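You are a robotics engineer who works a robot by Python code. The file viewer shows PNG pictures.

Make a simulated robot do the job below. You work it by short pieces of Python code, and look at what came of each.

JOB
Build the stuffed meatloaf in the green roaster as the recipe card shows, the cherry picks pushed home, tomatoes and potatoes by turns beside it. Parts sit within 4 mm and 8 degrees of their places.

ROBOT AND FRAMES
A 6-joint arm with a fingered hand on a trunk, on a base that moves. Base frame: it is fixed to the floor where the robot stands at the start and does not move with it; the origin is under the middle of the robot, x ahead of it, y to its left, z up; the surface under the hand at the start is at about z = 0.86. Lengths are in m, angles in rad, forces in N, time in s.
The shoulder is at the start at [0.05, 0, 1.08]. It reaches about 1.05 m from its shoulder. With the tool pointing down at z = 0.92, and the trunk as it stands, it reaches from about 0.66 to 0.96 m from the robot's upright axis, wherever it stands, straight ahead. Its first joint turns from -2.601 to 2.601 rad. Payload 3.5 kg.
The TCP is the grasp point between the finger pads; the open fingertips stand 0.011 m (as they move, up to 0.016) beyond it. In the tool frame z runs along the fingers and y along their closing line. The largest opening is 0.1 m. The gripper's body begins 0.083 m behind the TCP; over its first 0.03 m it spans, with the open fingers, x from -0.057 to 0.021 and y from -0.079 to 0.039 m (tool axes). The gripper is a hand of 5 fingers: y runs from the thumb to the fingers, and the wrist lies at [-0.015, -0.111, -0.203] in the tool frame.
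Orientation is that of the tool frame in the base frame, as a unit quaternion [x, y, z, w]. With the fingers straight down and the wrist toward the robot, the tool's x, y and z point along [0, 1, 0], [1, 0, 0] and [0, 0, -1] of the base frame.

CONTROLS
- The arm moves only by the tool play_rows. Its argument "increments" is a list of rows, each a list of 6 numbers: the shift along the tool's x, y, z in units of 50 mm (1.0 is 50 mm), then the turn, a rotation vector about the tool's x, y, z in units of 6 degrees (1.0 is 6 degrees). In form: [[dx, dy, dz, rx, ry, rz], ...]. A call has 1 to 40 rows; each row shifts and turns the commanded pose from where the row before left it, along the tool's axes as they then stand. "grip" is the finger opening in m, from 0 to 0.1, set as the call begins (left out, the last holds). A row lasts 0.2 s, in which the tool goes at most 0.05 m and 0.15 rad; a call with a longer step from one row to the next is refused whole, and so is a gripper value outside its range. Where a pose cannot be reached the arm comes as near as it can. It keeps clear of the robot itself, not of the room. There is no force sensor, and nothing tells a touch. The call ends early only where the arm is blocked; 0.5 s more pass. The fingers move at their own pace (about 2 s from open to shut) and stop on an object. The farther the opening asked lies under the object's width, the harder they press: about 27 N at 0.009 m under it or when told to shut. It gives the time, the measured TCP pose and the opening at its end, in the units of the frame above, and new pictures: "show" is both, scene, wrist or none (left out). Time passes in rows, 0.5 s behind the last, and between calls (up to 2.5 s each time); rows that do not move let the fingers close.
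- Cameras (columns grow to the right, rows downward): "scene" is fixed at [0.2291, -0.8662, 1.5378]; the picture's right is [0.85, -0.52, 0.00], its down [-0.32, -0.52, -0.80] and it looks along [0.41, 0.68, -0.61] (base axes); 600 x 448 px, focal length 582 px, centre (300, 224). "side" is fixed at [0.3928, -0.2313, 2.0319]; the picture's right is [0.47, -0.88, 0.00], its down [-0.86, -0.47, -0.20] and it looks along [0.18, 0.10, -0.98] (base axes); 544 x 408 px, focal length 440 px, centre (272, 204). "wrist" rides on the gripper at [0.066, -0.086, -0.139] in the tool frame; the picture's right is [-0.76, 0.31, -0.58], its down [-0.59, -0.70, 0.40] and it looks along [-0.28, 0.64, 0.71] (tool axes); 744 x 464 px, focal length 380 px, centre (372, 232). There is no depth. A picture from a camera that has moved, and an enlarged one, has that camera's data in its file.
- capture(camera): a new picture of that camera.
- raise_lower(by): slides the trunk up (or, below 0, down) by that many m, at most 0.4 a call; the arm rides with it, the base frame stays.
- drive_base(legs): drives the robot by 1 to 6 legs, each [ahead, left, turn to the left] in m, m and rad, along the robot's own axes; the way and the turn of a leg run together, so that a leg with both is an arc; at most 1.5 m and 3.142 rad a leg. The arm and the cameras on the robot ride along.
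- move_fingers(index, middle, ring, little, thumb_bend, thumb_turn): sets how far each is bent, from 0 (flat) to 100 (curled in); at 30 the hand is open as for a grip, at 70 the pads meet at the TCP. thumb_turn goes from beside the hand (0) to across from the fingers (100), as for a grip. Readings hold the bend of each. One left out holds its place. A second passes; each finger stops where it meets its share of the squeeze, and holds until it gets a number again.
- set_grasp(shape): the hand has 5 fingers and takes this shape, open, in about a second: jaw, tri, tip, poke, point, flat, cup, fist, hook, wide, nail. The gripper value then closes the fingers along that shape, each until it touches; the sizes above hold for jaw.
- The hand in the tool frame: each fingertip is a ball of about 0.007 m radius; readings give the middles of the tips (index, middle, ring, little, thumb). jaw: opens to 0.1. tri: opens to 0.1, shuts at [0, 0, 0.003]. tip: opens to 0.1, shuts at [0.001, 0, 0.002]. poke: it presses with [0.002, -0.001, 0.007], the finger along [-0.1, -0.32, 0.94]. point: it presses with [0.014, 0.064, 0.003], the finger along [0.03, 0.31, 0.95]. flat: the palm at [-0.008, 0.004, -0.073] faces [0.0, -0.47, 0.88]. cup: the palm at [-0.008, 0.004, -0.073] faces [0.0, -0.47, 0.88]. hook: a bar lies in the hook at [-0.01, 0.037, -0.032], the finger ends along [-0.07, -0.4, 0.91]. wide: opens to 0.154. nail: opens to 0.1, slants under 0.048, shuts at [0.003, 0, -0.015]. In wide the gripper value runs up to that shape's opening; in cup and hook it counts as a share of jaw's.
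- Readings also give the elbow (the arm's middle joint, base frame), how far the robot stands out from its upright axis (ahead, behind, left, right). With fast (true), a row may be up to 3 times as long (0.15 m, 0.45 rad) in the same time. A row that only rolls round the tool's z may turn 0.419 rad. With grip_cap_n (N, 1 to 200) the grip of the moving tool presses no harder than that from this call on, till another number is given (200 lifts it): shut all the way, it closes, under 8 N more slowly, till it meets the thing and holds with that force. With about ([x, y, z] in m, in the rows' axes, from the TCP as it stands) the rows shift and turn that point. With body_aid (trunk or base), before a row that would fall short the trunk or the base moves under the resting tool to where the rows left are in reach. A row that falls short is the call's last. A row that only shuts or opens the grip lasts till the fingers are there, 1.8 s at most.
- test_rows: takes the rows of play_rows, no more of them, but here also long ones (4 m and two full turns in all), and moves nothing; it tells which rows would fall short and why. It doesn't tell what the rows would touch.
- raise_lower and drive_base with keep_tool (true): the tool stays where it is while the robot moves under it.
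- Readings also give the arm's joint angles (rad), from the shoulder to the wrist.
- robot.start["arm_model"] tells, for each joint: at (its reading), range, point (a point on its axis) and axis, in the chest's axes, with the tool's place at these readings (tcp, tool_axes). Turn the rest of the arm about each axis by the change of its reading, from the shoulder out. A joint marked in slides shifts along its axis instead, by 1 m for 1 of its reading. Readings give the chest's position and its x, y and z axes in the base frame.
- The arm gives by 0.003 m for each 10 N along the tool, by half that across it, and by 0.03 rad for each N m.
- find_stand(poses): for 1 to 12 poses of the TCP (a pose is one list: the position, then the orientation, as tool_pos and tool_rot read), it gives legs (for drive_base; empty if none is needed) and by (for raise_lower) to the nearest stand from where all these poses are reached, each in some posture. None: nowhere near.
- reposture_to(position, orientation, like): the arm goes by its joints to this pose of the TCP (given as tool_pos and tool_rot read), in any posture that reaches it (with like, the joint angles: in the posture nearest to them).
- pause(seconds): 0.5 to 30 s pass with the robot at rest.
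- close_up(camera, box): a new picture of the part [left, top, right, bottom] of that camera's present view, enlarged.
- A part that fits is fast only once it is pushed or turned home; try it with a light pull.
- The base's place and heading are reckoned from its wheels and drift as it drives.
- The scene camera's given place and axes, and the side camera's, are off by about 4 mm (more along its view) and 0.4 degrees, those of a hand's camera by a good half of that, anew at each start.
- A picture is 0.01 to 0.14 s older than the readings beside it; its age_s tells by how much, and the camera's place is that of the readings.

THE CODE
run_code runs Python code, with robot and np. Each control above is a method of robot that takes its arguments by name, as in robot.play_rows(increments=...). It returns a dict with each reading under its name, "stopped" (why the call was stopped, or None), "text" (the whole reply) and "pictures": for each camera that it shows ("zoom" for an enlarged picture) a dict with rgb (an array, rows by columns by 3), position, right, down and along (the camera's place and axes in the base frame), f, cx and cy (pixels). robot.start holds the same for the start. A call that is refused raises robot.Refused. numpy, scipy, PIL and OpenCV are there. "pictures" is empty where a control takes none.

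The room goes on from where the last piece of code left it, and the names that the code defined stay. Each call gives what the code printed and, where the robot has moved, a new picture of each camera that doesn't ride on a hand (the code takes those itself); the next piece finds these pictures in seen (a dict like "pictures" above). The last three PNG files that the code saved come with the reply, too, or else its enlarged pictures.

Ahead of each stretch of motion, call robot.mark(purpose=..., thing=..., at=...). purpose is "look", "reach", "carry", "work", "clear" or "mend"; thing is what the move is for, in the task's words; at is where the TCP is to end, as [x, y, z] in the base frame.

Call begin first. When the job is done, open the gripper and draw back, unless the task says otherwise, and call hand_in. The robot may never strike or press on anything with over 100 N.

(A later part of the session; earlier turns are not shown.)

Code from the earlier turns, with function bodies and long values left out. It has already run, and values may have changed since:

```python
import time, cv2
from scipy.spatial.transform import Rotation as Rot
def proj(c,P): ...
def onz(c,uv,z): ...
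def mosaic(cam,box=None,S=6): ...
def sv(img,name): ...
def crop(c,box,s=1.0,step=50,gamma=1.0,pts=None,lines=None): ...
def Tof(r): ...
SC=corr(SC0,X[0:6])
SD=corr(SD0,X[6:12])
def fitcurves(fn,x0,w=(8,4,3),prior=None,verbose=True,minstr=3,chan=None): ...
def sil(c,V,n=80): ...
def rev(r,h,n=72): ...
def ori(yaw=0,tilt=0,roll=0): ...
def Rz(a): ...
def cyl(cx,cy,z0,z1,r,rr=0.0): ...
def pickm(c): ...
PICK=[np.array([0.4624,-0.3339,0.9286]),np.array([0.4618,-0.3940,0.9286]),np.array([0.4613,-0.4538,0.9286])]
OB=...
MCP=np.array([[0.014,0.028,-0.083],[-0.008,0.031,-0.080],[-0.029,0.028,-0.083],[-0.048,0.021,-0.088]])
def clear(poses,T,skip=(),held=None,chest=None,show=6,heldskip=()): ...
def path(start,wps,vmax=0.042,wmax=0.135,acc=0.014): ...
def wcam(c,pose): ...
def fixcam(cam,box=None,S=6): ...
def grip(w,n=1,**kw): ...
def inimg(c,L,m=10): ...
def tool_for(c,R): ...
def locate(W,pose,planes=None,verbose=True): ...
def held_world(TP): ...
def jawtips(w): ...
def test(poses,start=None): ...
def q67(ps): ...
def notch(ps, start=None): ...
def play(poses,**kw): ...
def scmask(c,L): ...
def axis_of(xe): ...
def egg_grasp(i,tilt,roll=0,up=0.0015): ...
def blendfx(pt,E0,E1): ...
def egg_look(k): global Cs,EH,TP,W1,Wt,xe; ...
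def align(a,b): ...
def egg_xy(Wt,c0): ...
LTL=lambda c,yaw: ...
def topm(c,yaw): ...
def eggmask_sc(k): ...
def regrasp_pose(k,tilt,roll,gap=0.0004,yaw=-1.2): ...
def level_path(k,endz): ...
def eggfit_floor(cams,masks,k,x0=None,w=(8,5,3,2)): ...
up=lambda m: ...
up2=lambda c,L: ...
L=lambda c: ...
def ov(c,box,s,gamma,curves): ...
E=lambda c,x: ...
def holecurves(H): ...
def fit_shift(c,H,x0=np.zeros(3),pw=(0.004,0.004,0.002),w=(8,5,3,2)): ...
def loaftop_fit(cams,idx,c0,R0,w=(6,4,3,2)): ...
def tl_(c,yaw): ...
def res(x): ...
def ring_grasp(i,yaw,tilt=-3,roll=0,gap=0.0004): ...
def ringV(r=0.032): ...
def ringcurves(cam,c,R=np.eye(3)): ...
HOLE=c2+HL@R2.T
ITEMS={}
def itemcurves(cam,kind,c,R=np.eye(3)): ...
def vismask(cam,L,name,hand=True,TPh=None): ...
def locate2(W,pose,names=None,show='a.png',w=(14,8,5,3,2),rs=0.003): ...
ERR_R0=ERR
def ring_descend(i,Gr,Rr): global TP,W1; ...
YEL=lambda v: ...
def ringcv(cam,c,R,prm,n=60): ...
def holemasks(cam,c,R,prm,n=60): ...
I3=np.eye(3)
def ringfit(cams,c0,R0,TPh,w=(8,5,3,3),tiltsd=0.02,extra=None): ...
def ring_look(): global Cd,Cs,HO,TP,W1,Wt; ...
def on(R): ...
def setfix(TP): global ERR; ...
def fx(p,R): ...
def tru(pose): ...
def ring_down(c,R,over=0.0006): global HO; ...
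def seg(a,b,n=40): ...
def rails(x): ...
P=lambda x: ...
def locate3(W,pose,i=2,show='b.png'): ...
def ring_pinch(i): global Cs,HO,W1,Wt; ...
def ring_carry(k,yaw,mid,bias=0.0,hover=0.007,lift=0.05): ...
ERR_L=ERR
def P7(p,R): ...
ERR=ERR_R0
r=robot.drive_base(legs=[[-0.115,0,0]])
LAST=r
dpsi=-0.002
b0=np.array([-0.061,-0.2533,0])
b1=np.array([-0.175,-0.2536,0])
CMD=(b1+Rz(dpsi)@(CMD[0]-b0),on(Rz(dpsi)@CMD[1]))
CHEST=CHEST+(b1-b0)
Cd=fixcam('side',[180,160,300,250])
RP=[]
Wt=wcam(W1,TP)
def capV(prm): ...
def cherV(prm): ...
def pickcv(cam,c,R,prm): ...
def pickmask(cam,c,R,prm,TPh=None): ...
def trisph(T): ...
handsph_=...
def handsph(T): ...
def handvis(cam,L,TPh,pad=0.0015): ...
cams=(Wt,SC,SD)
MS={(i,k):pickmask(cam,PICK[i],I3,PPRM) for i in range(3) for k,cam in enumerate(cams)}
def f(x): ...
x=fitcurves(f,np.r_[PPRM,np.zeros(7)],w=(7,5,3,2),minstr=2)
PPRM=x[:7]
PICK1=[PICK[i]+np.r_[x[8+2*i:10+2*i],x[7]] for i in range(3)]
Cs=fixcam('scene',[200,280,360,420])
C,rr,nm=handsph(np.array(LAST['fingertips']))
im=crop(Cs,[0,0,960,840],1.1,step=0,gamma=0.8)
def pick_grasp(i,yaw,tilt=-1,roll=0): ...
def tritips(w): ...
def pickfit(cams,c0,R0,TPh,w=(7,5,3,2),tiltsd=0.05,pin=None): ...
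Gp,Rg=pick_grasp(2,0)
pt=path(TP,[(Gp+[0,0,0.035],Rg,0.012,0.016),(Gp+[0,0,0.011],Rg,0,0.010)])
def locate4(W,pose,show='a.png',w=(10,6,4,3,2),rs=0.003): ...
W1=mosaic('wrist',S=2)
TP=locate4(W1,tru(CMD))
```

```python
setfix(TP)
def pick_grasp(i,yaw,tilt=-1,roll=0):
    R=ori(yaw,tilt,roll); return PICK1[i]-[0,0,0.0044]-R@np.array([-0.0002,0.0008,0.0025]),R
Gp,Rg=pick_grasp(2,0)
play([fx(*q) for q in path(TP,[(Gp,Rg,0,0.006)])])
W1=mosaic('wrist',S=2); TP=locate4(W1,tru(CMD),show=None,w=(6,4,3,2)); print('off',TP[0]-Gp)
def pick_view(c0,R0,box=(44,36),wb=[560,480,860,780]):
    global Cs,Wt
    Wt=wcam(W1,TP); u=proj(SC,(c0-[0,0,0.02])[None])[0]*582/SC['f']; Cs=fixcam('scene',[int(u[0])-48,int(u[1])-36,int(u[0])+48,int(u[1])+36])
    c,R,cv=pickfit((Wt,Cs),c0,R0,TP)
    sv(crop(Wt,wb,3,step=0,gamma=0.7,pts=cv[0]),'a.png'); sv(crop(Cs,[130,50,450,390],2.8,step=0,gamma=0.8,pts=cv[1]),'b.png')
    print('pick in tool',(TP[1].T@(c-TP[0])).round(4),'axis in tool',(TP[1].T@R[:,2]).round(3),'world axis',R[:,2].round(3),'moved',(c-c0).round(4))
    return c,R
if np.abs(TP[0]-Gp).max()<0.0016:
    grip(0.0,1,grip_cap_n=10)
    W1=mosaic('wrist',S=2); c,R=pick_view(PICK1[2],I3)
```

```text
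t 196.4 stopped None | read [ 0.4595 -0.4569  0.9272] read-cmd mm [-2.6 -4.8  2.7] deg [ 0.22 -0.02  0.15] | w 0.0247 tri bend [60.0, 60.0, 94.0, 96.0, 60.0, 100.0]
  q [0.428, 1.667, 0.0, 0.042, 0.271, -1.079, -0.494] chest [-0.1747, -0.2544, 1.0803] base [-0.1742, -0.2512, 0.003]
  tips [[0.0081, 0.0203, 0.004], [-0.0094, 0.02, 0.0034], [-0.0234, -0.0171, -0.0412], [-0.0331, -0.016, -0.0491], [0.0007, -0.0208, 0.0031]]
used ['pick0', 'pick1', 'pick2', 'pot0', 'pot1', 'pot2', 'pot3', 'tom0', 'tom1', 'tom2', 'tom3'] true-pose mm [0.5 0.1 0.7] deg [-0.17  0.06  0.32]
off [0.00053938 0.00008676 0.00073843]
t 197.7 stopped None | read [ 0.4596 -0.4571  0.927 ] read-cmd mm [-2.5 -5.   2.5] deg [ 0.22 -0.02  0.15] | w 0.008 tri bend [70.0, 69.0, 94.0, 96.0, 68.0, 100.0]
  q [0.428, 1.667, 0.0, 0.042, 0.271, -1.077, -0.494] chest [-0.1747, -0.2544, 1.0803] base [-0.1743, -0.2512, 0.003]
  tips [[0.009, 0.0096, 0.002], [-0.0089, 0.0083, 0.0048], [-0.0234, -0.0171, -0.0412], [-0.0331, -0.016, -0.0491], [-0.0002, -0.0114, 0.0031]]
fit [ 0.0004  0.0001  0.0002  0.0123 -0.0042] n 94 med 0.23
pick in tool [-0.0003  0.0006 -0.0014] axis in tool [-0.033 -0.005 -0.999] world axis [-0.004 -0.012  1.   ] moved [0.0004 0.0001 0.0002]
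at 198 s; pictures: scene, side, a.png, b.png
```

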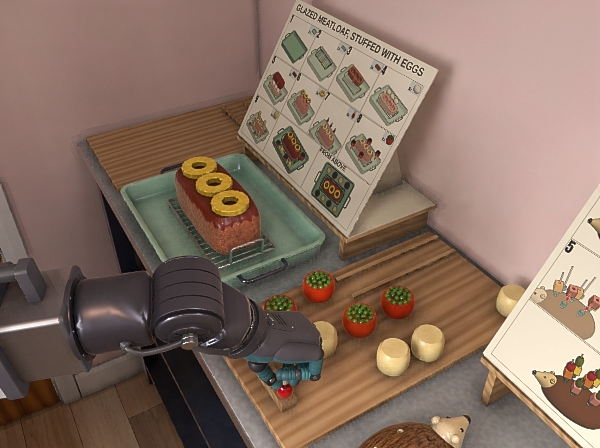

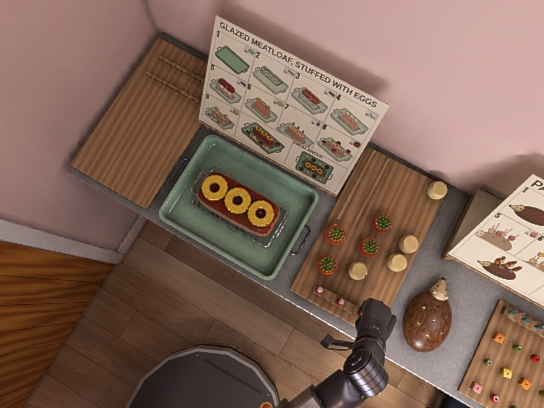

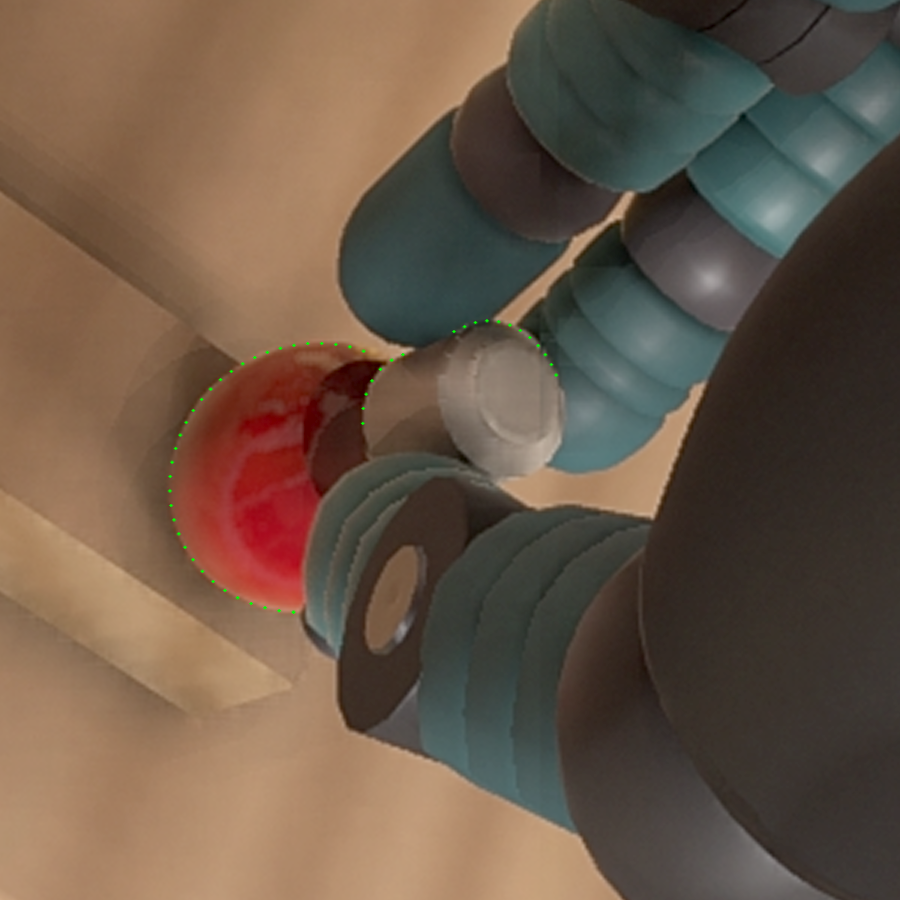

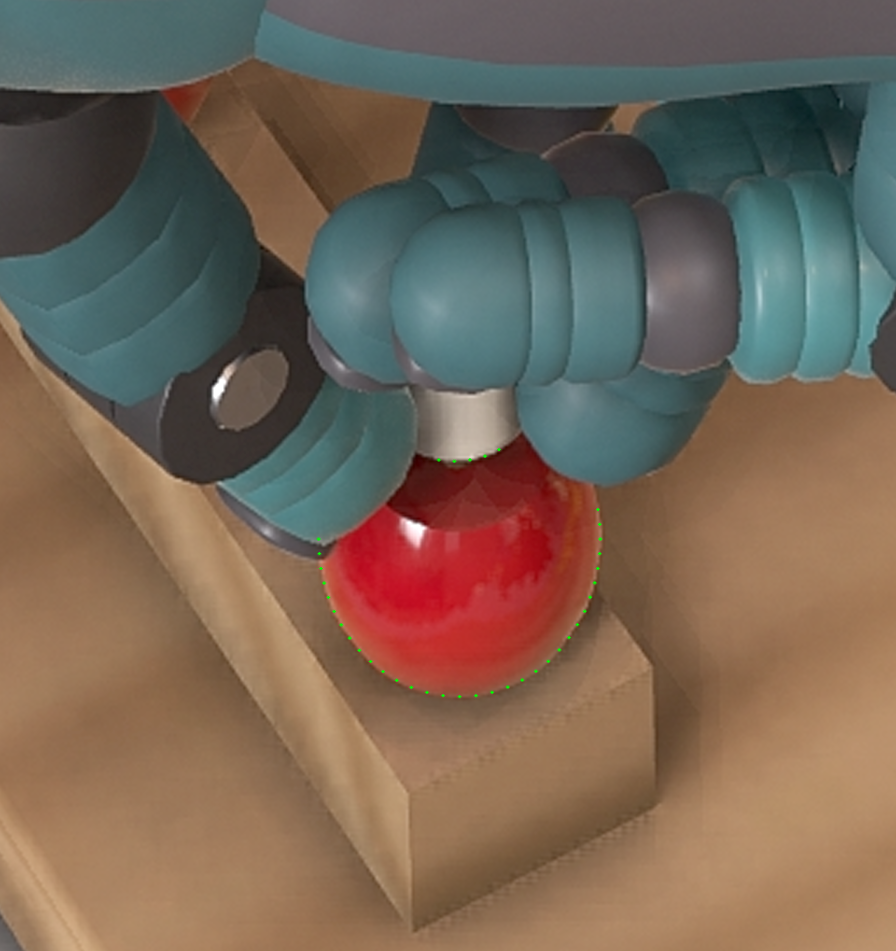

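```python
setfix(TP); HO=(TP[1].T@(c-TP[0]),on(TP[1].T@R)); OB.pop('pick2')
Pp,Rp=tool_for(HOLE[0]+[0,0,0.038],I3)
robot.mark(purpose='carry',thing='cherry pick (first) to the left hole of the loaf top',at=[float(v) for v in Pp])
play([fx(*q) for q in path(TP,[(TP[0]+[0,0,0.028],TP[1],0,0.008)],acc=0.006)])
W1=mosaic('wrist',S=2); TP=locate4(W1,tru(CMD),show=None,w=(6,4,3,2)); c0,R0_=held_world(TP); c,R=pick_view(c0,R0_)
ax=lambda c,R,a,b:np.array([c+R[:,2]*z for z in np.arange(a,b,0.005)])
sv(crop(Cs,[130,130,450,430],3,step=0,gamma=0.7,pts=ax(c,R,-0.060,-0.034)),'c.png')
```

```text
t 199.2 stopped None | read [ 0.4606 -0.4558  0.9544] read-cmd mm [-1.5 -3.7  1.9] deg [ 0.06 -0.02  0.15] | w 0.003 tri bend [68.0, 70.0, 100.0, 100.0, 68.0, 100.0]
  q [0.426, 1.719, 0.0, 0.047, 0.262, -1.129, -0.476] chest [-0.1747, -0.2544, 1.0803] base [-0.1743, -0.2512, 0.003]
  tips [[0.0088, 0.0081, 0.0033], [-0.0091, 0.0069, 0.0042], [-0.0229, -0.0195, -0.0536], [-0.0322, -0.0172, -0.0624], [0.0009, -0.0102, 0.002]]
used ['pick0', 'pick1', 'pot0', 'pot1', 'pot2', 'pot3', 'tom0', 'tom1', 'tom2', 'tom3'] true-pose mm [ 0.8  0.  -0.5] deg [ 0.04  0.   -0.01]
fit [ 0.0015  0.0007  0.0012 -0.0331  0.0562] n 81 med 0.26
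pick in tool [ 0.0003  0.0021 -0.0026] axis in tool [ 0.     0.051 -0.999] world axis [0.052 0.02  0.998] moved [0.0015 0.0007 0.0012]
at 199 s; pictures: scene, side, a.png, b.png, c.png
```

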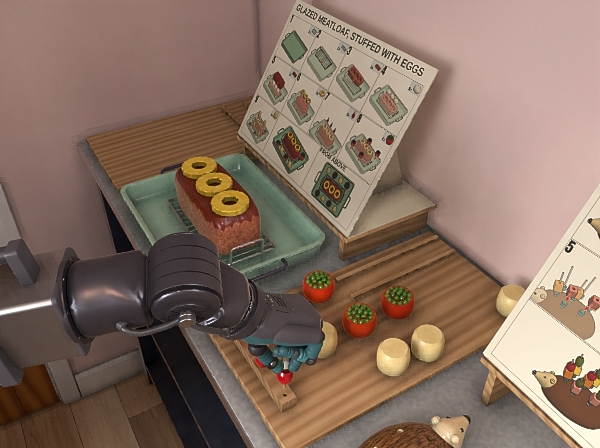

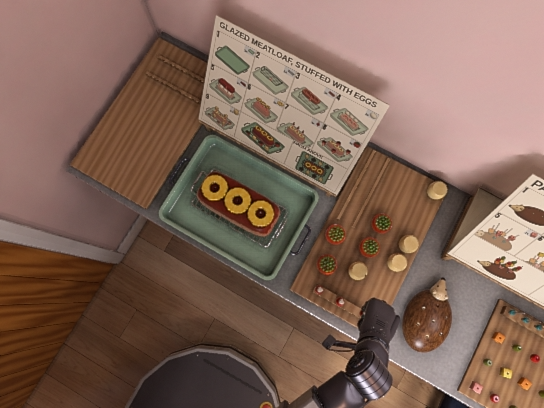

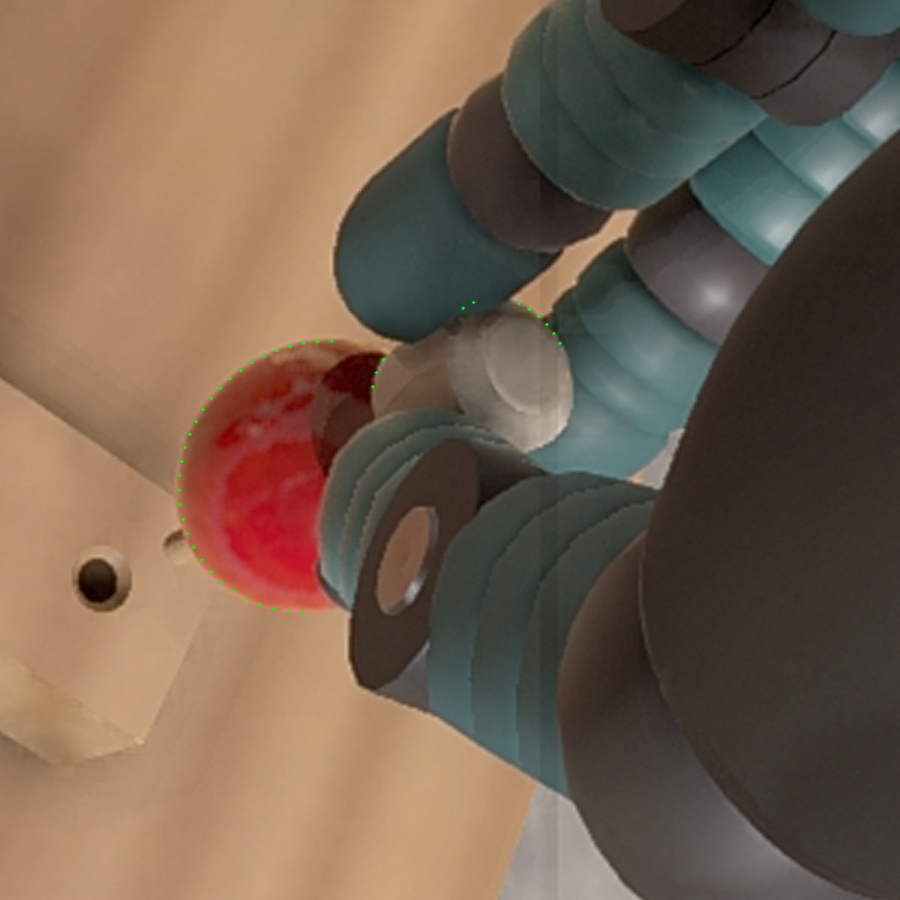

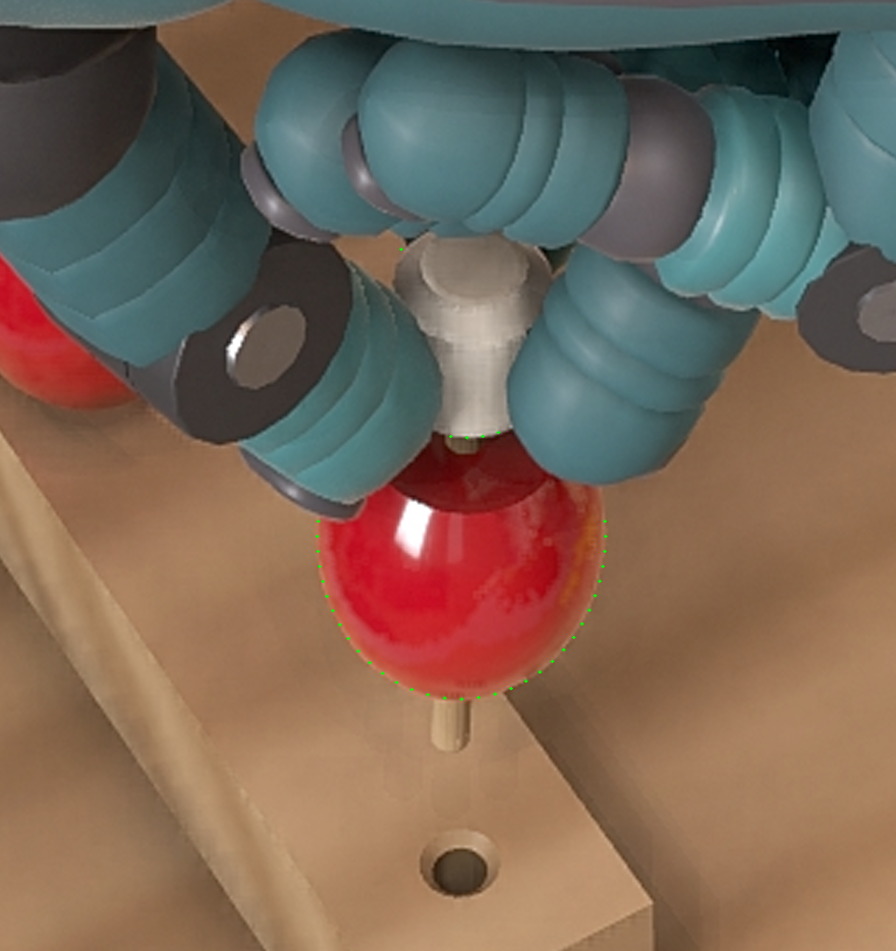

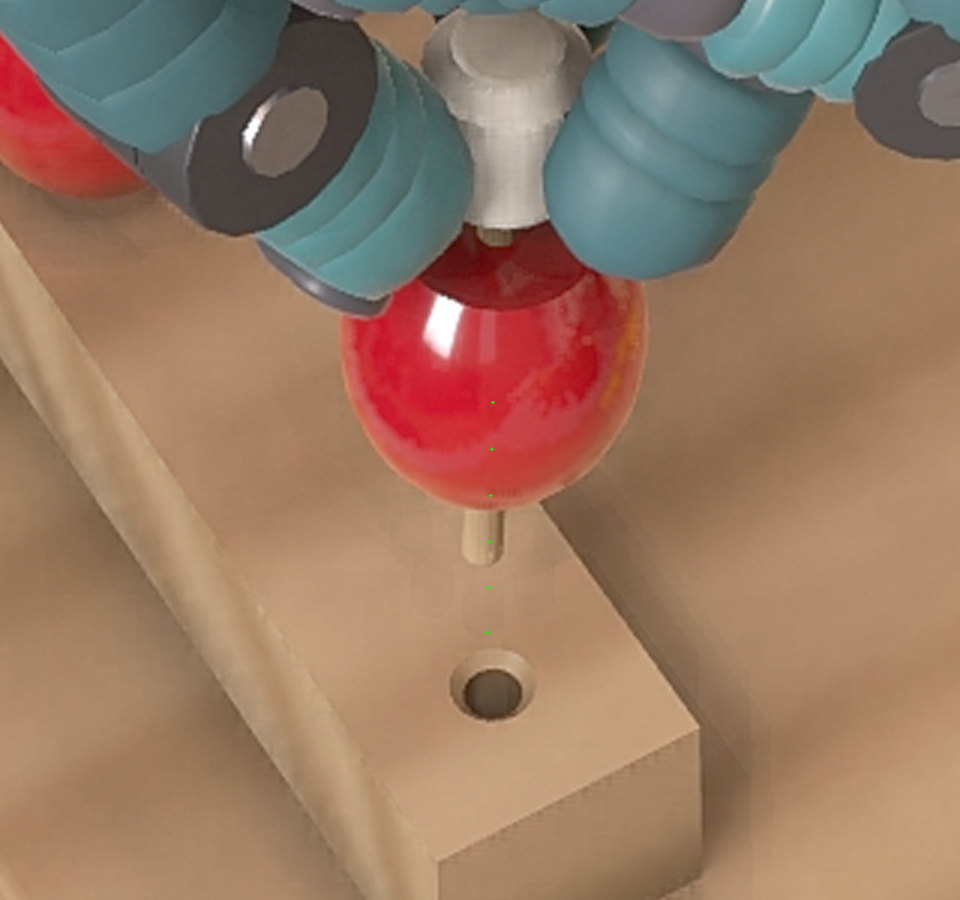

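```python
PIN=np.array([0.0016,-0.0510])
def pinV(pin): return rev([pin[0],pin[0],pin[0]*0.75],[-0.036,pin[1]+0.0005,pin[1]],n=32)
def dens_(L,n):
    L=np.r_[L,L[:1]]; s=np.r_[0,np.cumsum(np.linalg.norm(np.diff(L,axis=0),axis=1))]; t=np.linspace(0,s[-1],n,endpoint=False)
    return np.stack([np.interp(t,s,L[:,k]) for k in range(3)],1)
def pincv(cam,c,R,pin):
    a=R[:,2]; v=c+a*pin[1]-cam['pos']; n=np.cross(a,v); n/=np.linalg.norm(n); m=np.cross(a,n); m*=np.sign(m@v)*-1  # m towards the camera
    z=np.linspace(-0.038,pin[1],14); t=np.linspace(0,np.pi,11)[1:-1]
    return np.r_[c+np.outer(z,a)+n*pin[0], c+a*pin[1]+pin[0]*(np.outer(np.cos(t),n)+np.outer(np.sin(t),m)), (c+np.outer(z,a)-n*pin[0])[::-1]]
def pickcv3(cam,c,R,pin=None): return pickcv(cam,c,R,PPRM)+[pincv(cam,c,R,PIN if pin is None else pin)]
def ringvis(cam,L):
    ok=np.ones(len(L),bool)
    for cr in RP:
        s=(0.9650-cam['pos'][2])/(L[:,2]-cam['pos'][2]); P=cam['pos']+(L-cam['pos'])*s[:,None]; rr=np.hypot(*(P[:,:2]-cr[:2]).T)
        ok&=~((L[:,2]<0.9655)&(rr>0.0122)&(rr<0.034))
    return ok&((L[:,2]>0.9548)|(L[:,1]<-0.2))
def pickmask3(cam,c,R,TPh):
    ms=pickmask(cam,c,R,PPRM,TPh); L=pickcv3(cam,c,R); hull=proj(cam,L[1]).astype('float32')
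    m=np.array([cv2.pointPolygonTest(hull,(float(u),float(v)),True)<-2.5 for u,v in proj(cam,L[2])])
    if TPh is not None: m&=handvis(cam,L[2],TPh)
    return [a&ringvis(cam,l) for a,l in zip(ms+[m],L)]
def pickfit(cams,c0,R0,TPh,w=(7,5,3,2),tiltsd=0.05,freepin=False):
    c,R=c0,R0
    for it in range(2):
        c1,R1=c,R; MS=[pickmask3(cam,c1,R1,TPh) for cam in cams]
        if it==0 and w[0]>4: MS=[[m[0],m[1],m[2]&False] for m in MS]
        P=lambda x:(c1+x[:3],on(Rot.from_rotvec([x[3],x[4],0]).as_matrix()@R1))
        def f(x):
            c,R=P(x); return [(cam,L,m) for cam,ms in zip(cams,MS) for L,m in zip(pickcv3(cam,c,R,PIN+x[5:]),ms)]
        x=fitcurves(f,np.zeros(7),w=w if it==0 else (3.5,3,2),prior=lambda x:np.r_[np.r_[x[:3]/0.003,x[3:5]/tiltsd]*0.5,x[5:]/(0.003 if freepin and it else 1e-7)],minstr=2,verbose=it==1); c,R=P(x)
    pin=PIN+x[5:]
    return c,R,[np.concatenate([L[m] for L,m in zip(pickcv3(cam,c,R,pin),ms)]) for cam,ms in zip(cams,MS)]
c,R,cv=pickfit((Wt,Cs),c,R,TP,freepin=True); print(c,R[:,2])
sv(crop(Wt,[560,480,860,780],3,step=0,gamma=0.7,pts=cv[0]),'a.png'); sv(crop(Cs,[130,50,450,390],2.8,step=0,gamma=0.8,pts=cv[1]),'b.png')
```

```text
fit [ 0.0004 -0.0003 -0.0001  0.0151  0.0137 -0.0001  0.    ] n 104 med 0.34
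[ 0.46421287 -0.45372207  0.955972  ] [0.0652799  0.00842066 0.99783146]
at 199 s; pictures: a.png, b.png
```

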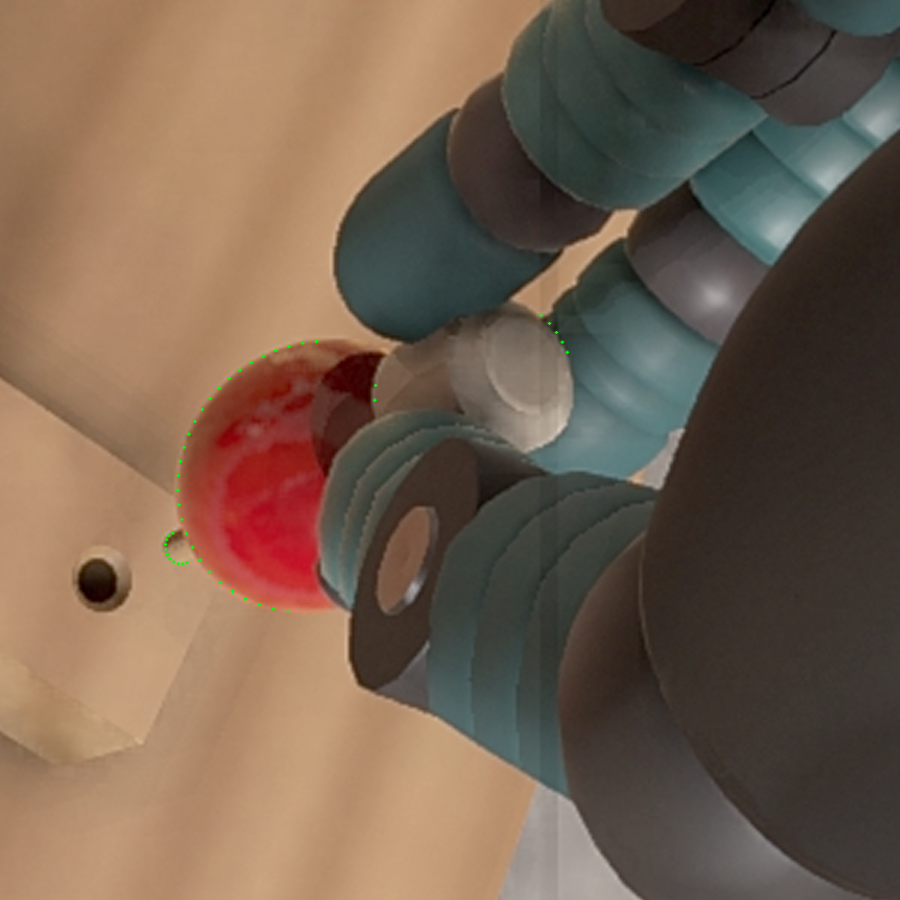

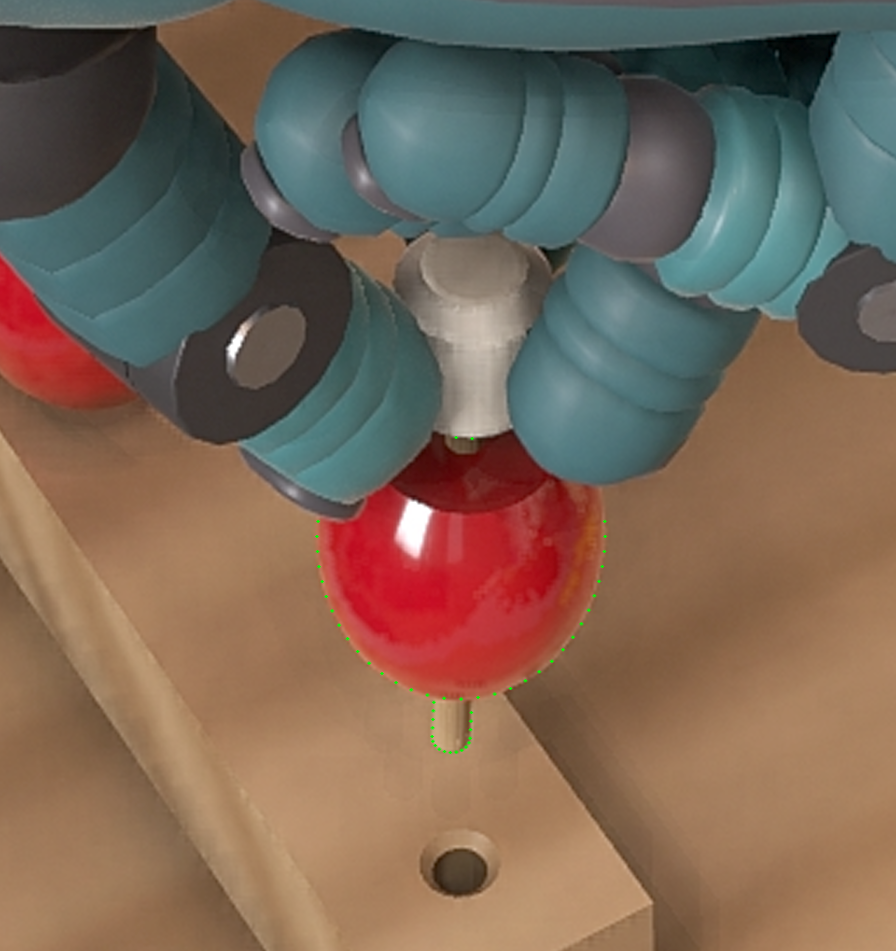

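```python
PIN=np.array([0.0015,-0.051])
setfix(TP); HO=(TP[1].T@(c-TP[0]),on(TP[1].T@R))
PLOC=np.r_[cherV(PPRM)[::37],[[0,0,z] for z in np.linspace(-0.051,-0.038,5)]]
def upright(Rt):
    a=Rt@HO[1][:,2]; return on(align(a,np.array([0,0,1.]))@Rt) if np.hypot(a[0],a[1])>1e-6 else Rt
def tool_pick(k,Rt,h):   # pin tip h above the hole
    return HOLE[k]+[0,0,h-PIN[1]]-Rt@HO[0],Rt
def pick_carry(k,yaw,first=[],E1=None):
    Rt=upright(Rz(np.radians(yaw)-np.arctan2(TP[1][1,1],TP[1][0,1]))@TP[1]); Ph,_=tool_pick(k,Rt,0.005)
    wps=first+[(np.array([TP[0][0]+0.025,TP[0][1]+0.04,1.03]),TP[1],0.05),(Ph+[-0.003,-0.006,0.03],Rt,0.02),(Ph,Rt,0,0.012)]
    pt=path(TP,wps,acc=0.012); ps=blendfx(pt,ERR,E1); T=np.array(LAST['fingertips'])
    print(len(ps),test(ps),'q4min',q67(ps)[:,3].min().round(3)); cl=clear(pt[:-2],T,held=HO[0]+PLOC@HO[1].T,show=5); print(cl)
    return ps,float(cl.split()[1])
E1=(ERR[0]+(ERR_L[0]-ERR_R0[0]),on(ERR_L[1]@ERR_R0[1].T@ERR[1])); print(ERR[0],E1[0])
ps,cl=pick_carry(0,0,E1=E1)
def pick_look(k,fit=True):
    global W1,TP,Wt,Cs,HO
    W1=mosaic('wrist',S=2); TP=locate(W1,tru(CMD)); Wt=wcam(W1,TP); c0,R0_=held_world(TP)
    u=proj(SC,(c0-[0,0,0.028])[None])[0]*582/SC['f']; Cs=fixcam('scene',[int(u[0])-48,int(u[1])-36,int(u[0])+48,int(u[1])+36])
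    c,R,cv=pickfit((Wt,Cs),c0,R0_,TP); tip=c+R[:,2]*PIN[1]
    print('pick in tool',(TP[1].T@(c-TP[0])).round(4),'slip',(c-c0).round(4),'axis',R[:,2].round(3),'| tip-hole mm',((tip-HOLE[k])*1000).round(1),'origin above loaf',((c[2]-HOLE[k][2])*1000).round(1))
    hc=np.concatenate(holecurves(HOLE[k:k+1]))[::3]
    sv(crop(Wt,[500,500,820,800],3,step=0,gamma=0.6,pts=np.r_[cv[0],hc]),'a.png'); sv(crop(Cs,[160,70,420,370],3.2,step=0,gamma=0.7,pts=np.r_[cv[1],hc]),'b.png')
    HO=(TP[1].T@(c-TP[0]),on(TP[1].T@R)); return c,R
if cl>6:
    play(ps); ERR=E1; c,R=pick_look(0)
```

```text
[-0.00037831 -0.00177314  0.00097265] [ 0.00248333 -0.00184875  0.00311108]
17 ([], 'every row is in reach') q4min 0.046
H:ringP0 14.6 (held@14); H:ringP2 21.8 (held@10); H:block 22.1 (held@0); H:ringP1 22.6 (held@11); H:loafTP 25.7 (held@14)
t 203.7 stopped None | read [0.5507 0.0146 1.0092] read-cmd mm [-1.4 -3.4  4.6] deg [ 0.19  0.3  -0.01] | w 0.0015 tri bend [69.0, 70.0, 100.0, 100.0, 69.0, 100.0]
  q [-0.429, 1.775, 0.0, 0.141, -0.318, -1.14, 0.466] chest [-0.1734, -0.252, 1.0802] base [-0.1742, -0.2512, 0.003]
  tips [[0.0097, 0.0081, 0.0021], [-0.0091, 0.0069, 0.0042], [-0.0231, -0.0187, -0.055], [-0.0319, -0.0171, -0.0622], [0.0007, -0.0106, 0.0028]]
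located n 119 med px 0.04 true-pose mm [-1.8  0.8  0.1] deg [-0.35  0.22 -0.04]
fit [-0.0001 -0.0002  0.      0.0081 -0.005  -0.      0.    ] n 130 med 0.36
pick in tool [-0.0003  0.0018 -0.002 ] slip [-0.0006 -0.0003 -0.0005] axis [-0.044 -0.022  0.999] | tip-hole mm [-0.1  1.6  4.6] origin above loaf 55.5
at 204 s; pictures: scene, side, a.png, b.png
```

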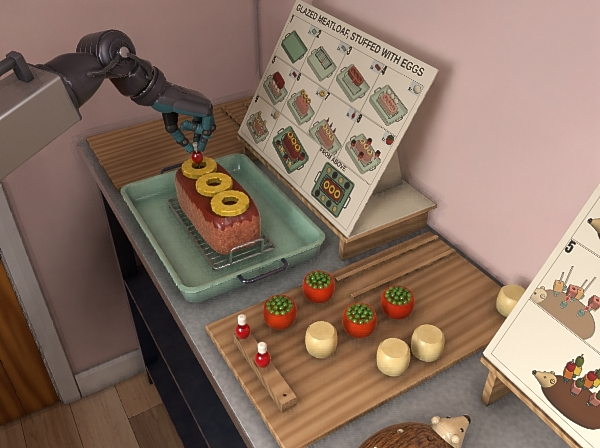

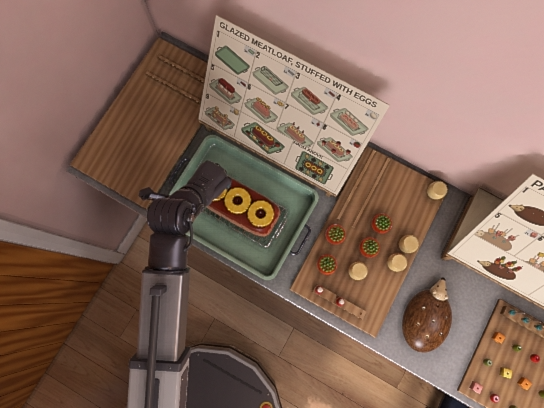

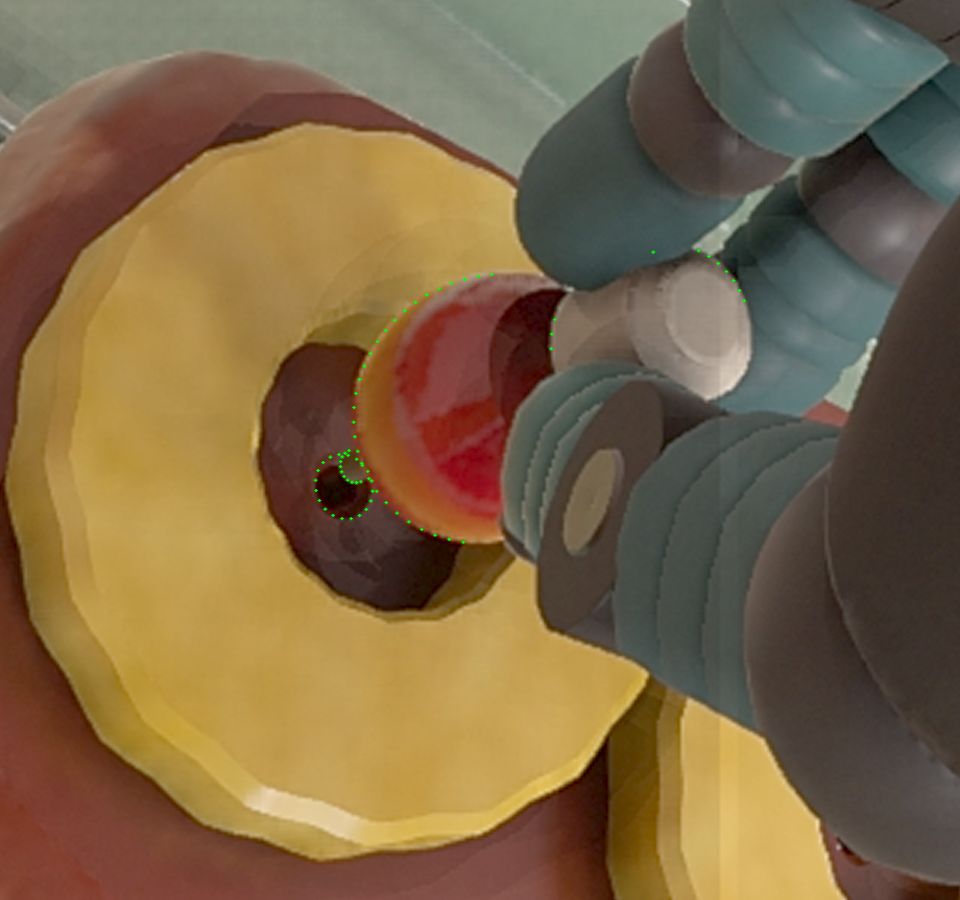

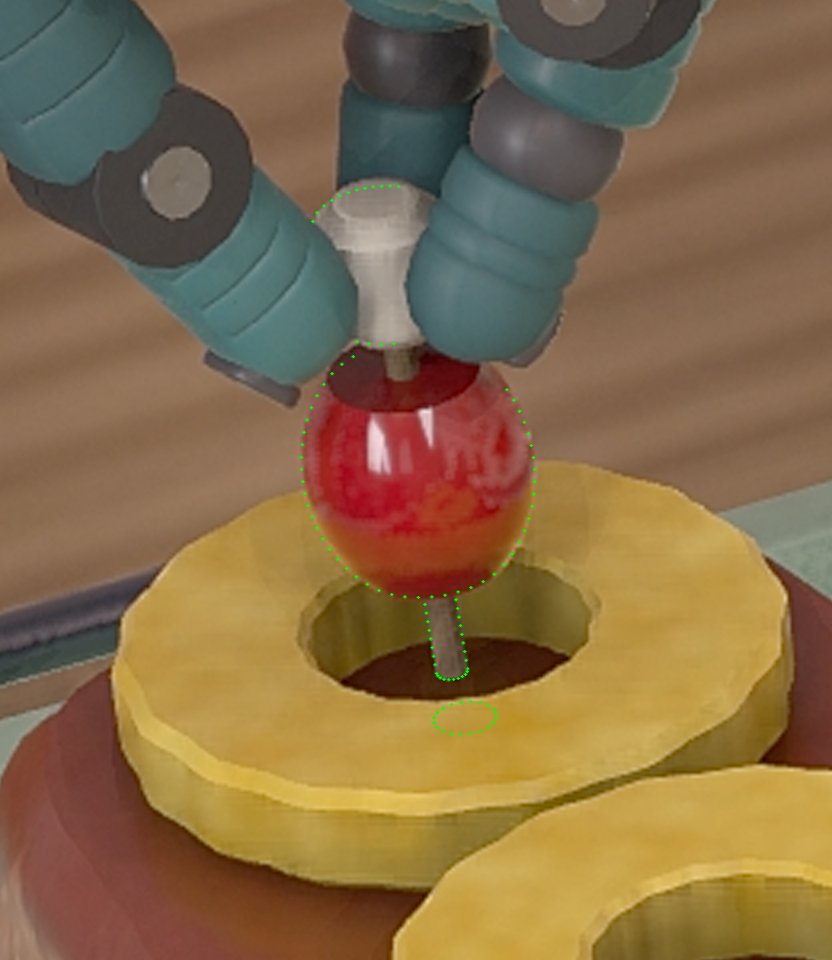

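```python
setfix(TP); ERR_H=ERR
Rt=upright(TP[1]); a=tool_pick(0,Rt,0.0025); b=tool_pick(0,Rt,0.0013)
mid=((TP[0]+a[0])/2,on(Rot.from_rotvec(Rot.from_matrix(Rt@TP[1].T).as_rotvec()/2).as_matrix()@TP[1]))
play([fx(*mid),fx(*a),fx(*b)]); c,R=pick_look(0)
```

```text
t 204.6 stopped None | read [0.5545 0.0133 1.0067] read-cmd mm [ 0.1 -4.2  5.2] deg [0.15 0.07 0.01] | w 0.0015 tri bend [69.0, 70.0, 100.0, 100.0, 69.0, 100.0]
  q [-0.428, 1.773, 0.0, 0.152, -0.316, -1.182, 0.449] chest [-0.1733, -0.252, 1.0802] base [-0.1743, -0.2512, 0.003]
  tips [[0.0097, 0.0081, 0.0021], [-0.0091, 0.0069, 0.0042], [-0.0231, -0.0187, -0.055], [-0.0319, -0.0171, -0.0622], [0.0007, -0.0106, 0.0028]]
located n 109 med px 0.04 true-pose mm [ 1.  -0.2  0.1] deg [-0.1  -0.25 -0.01]
fit [-0.0001  0.      0.     -0.0011 -0.0056 -0.      0.    ] n 111 med 0.32
pick in tool [-0.0002  0.0018 -0.0019] slip [ 0.      0.0001 -0.0001] axis [-0.005  0.003  1.   ] | tip-hole mm [ 1.2 -0.3  1.3] origin above loaf 52.3
at 205 s; pictures: scene, side, a.png, b.png
```

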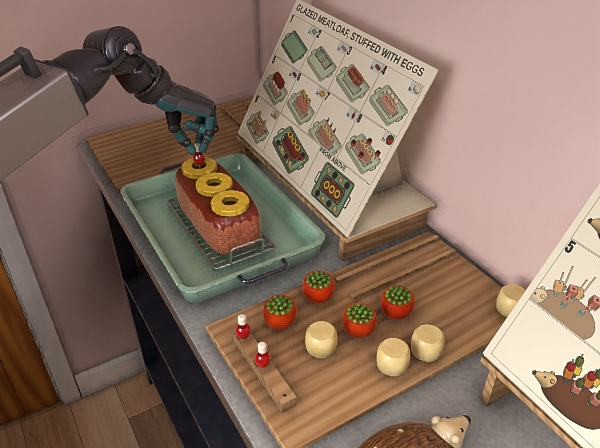

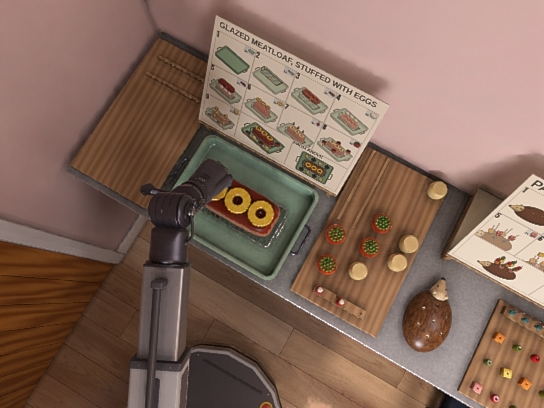

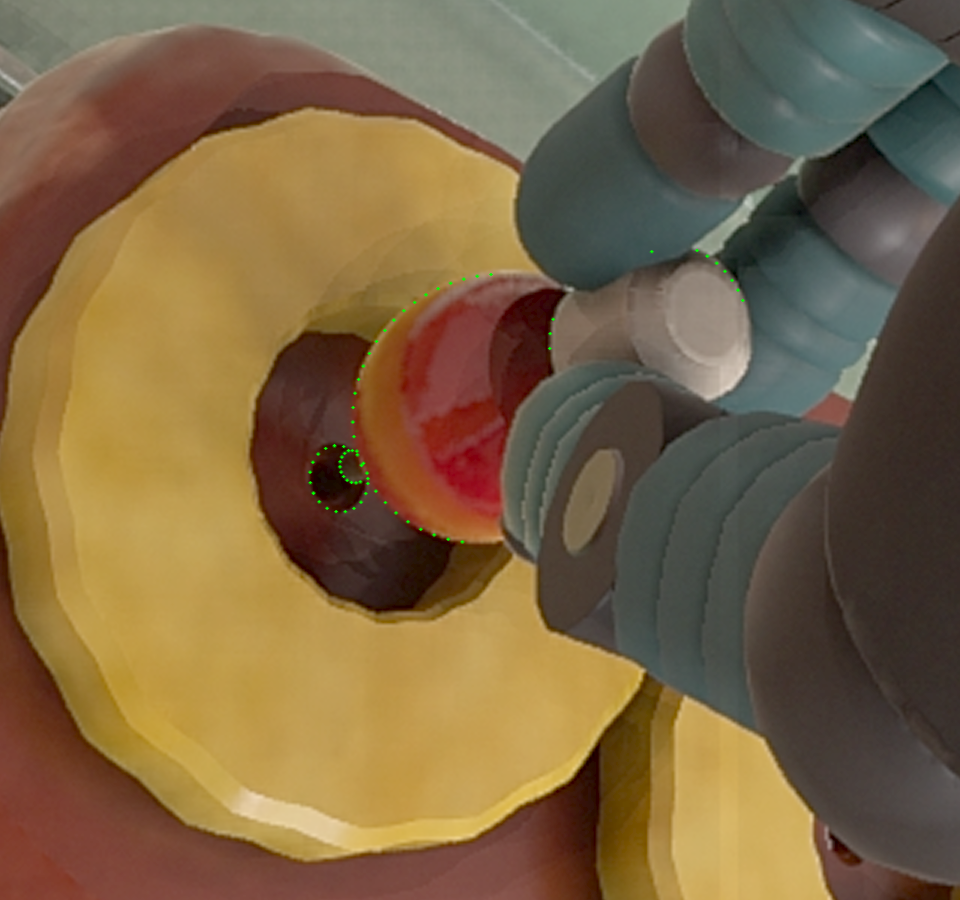

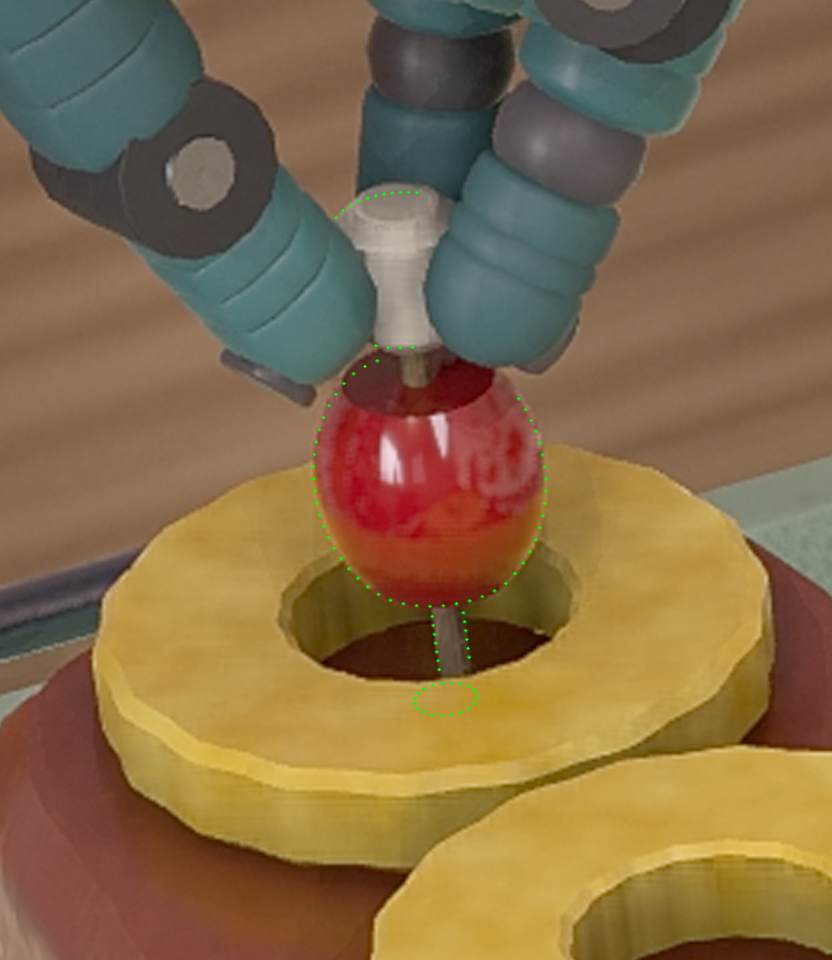

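```python
setfix(TP); ERR=((ERR[0]*0.85+ERR_H[0]*0.15),ERR[1]); Rt=TP[1]
robot.mark(purpose='work',thing='cherry pick (first): push it home',at=[float(v) for v in tool_pick(0,Rt,-0.0135)[0]])
play([fx(*tool_pick(0,Rt,h)) for h in(0.0007,-0.001,-0.0035,-0.006)]); c,R=pick_look(0)
```

```text
t 205.6 stopped None | read [0.5507 0.0136 0.9986] read-cmd mm [-2.9 -4.   4.5] deg [ 0.07 -0.01  0.01] | w 0.0014 tri bend [69.0, 70.0, 100.0, 100.0, 69.0, 100.0]
  q [-0.429, 1.763, 0.0, 0.15, -0.318, -1.171, 0.454] chest [-0.1734, -0.252, 1.0802] base [-0.1742, -0.2512, 0.003]
  tips [[0.0097, 0.0081, 0.0021], [-0.0091, 0.0069, 0.0042], [-0.0231, -0.0187, -0.055], [-0.0319, -0.0171, -0.0622], [0.0007, -0.0106, 0.0028]]
located n 103 med px 0.04 true-pose mm [-0.9 -0.2 -0.4] deg [-0.01 -0.    0.01]
fit [ 0.     -0.     -0.     -0.0004  0.001   0.      0.    ] n 88 med 0.24
pick in tool [-0.0002  0.0021 -0.0019] slip [ 0.0003  0.     -0.    ] axis [ 0.001 -0.002  1.   ] | tip-hole mm [-0.6 -0.1 -6.4] origin above loaf 44.6
at 206 s; pictures: scene, side, a.png, b.png
```

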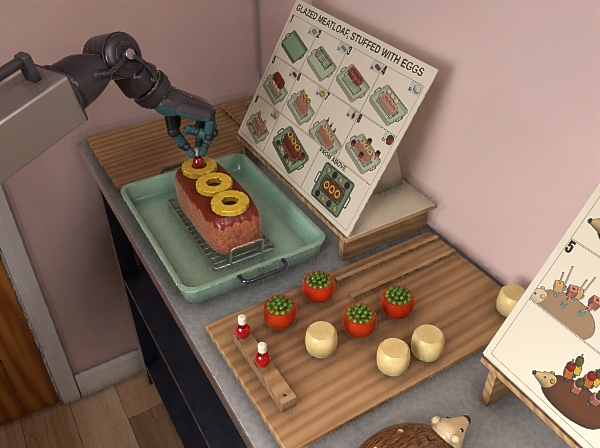

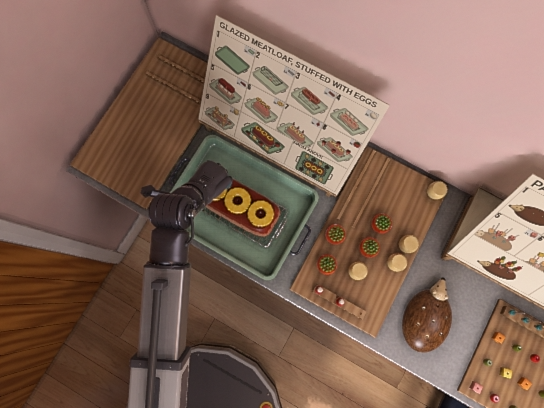

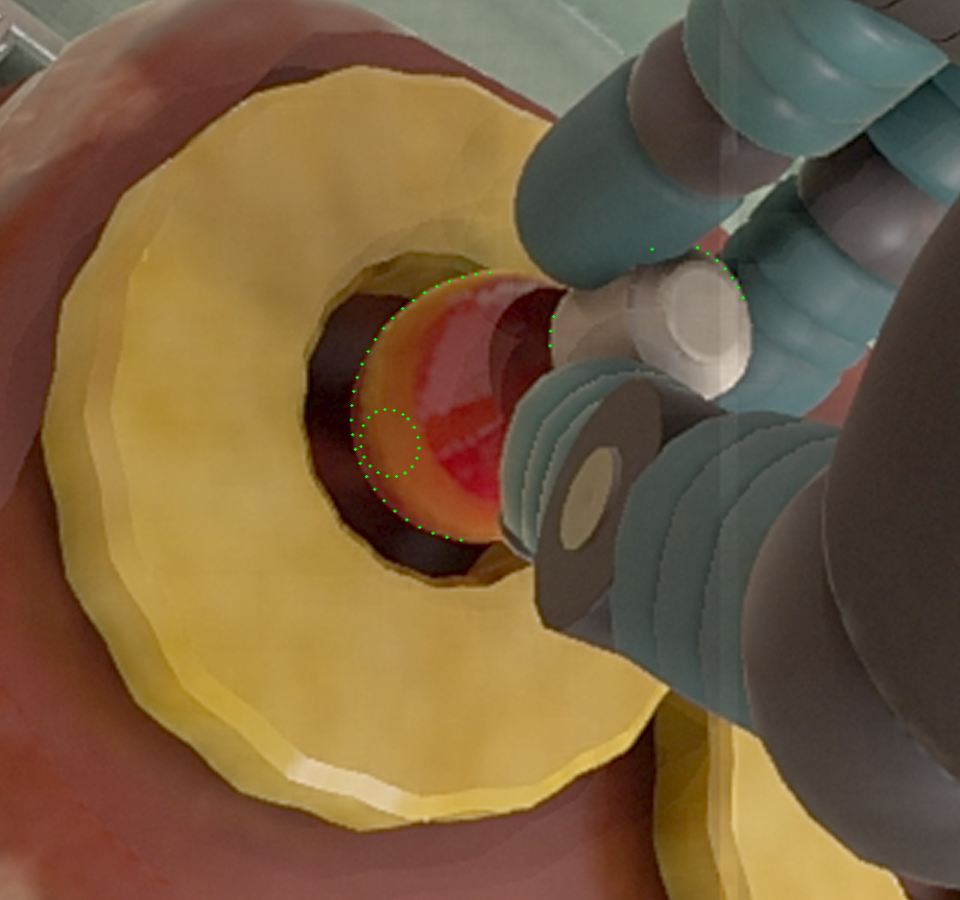

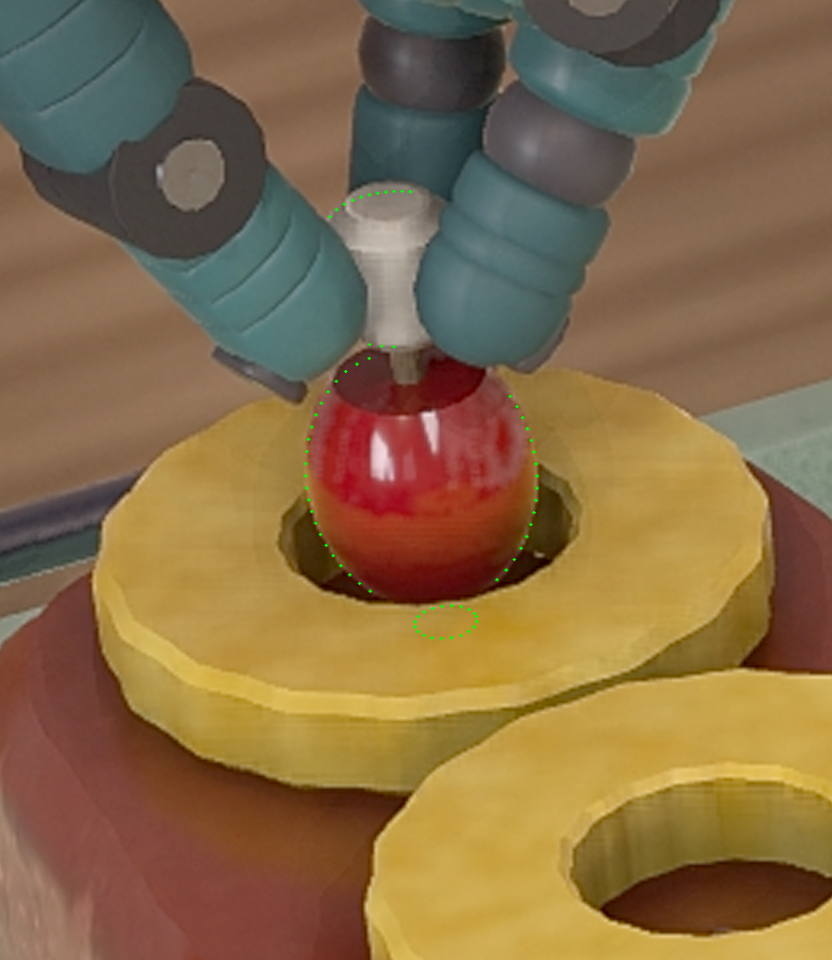

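```python
HO_ins=HO; ERR=(ERR[0]+[-0.0003,0,0],ERR[1])
play([fx(*tool_pick(0,Rt,h)) for h in(-0.009,-0.012,-0.0145,-0.0165)]); c,R=pick_look(0)
```

```text
t 206.7 stopped None | read [0.5526 0.0125 0.9908] read-cmd mm [-1.1 -5.1  7.1] deg [ 0.07 -0.17  0.02] | w 0.0019 tri bend [69.0, 70.0, 100.0, 100.0, 69.0, 100.0]
  q [-0.429, 1.749, 0.0, 0.148, -0.321, -1.155, 0.459] chest [-0.1739, -0.2522, 1.0803] base [-0.1742, -0.2512, 0.003]
  tips [[0.0093, 0.008, 0.0028], [-0.0091, 0.0069, 0.0042], [-0.0231, -0.0187, -0.055], [-0.0319, -0.0171, -0.0622], [0.0002, -0.0081, 0.0032]]
located n 102 med px 0.05 true-pose mm [-0.1  0.2  2.3] deg [ 0.02 -0.16  0.03]
fit [ 0.0001 -0.     -0.0001  0.0015  0.0068  0.      0.    ] n 56 med 0.26
pick in tool [ 0.0002  0.0019 -0.0034] slip [-0.0003  0.0005  0.0015] axis [-0.016  0.01   1.   ] | tip-hole mm [  0.4   0.1 -12.7] origin above loaf 38.3
at 207 s; pictures: scene, side, a.png, b.png
```

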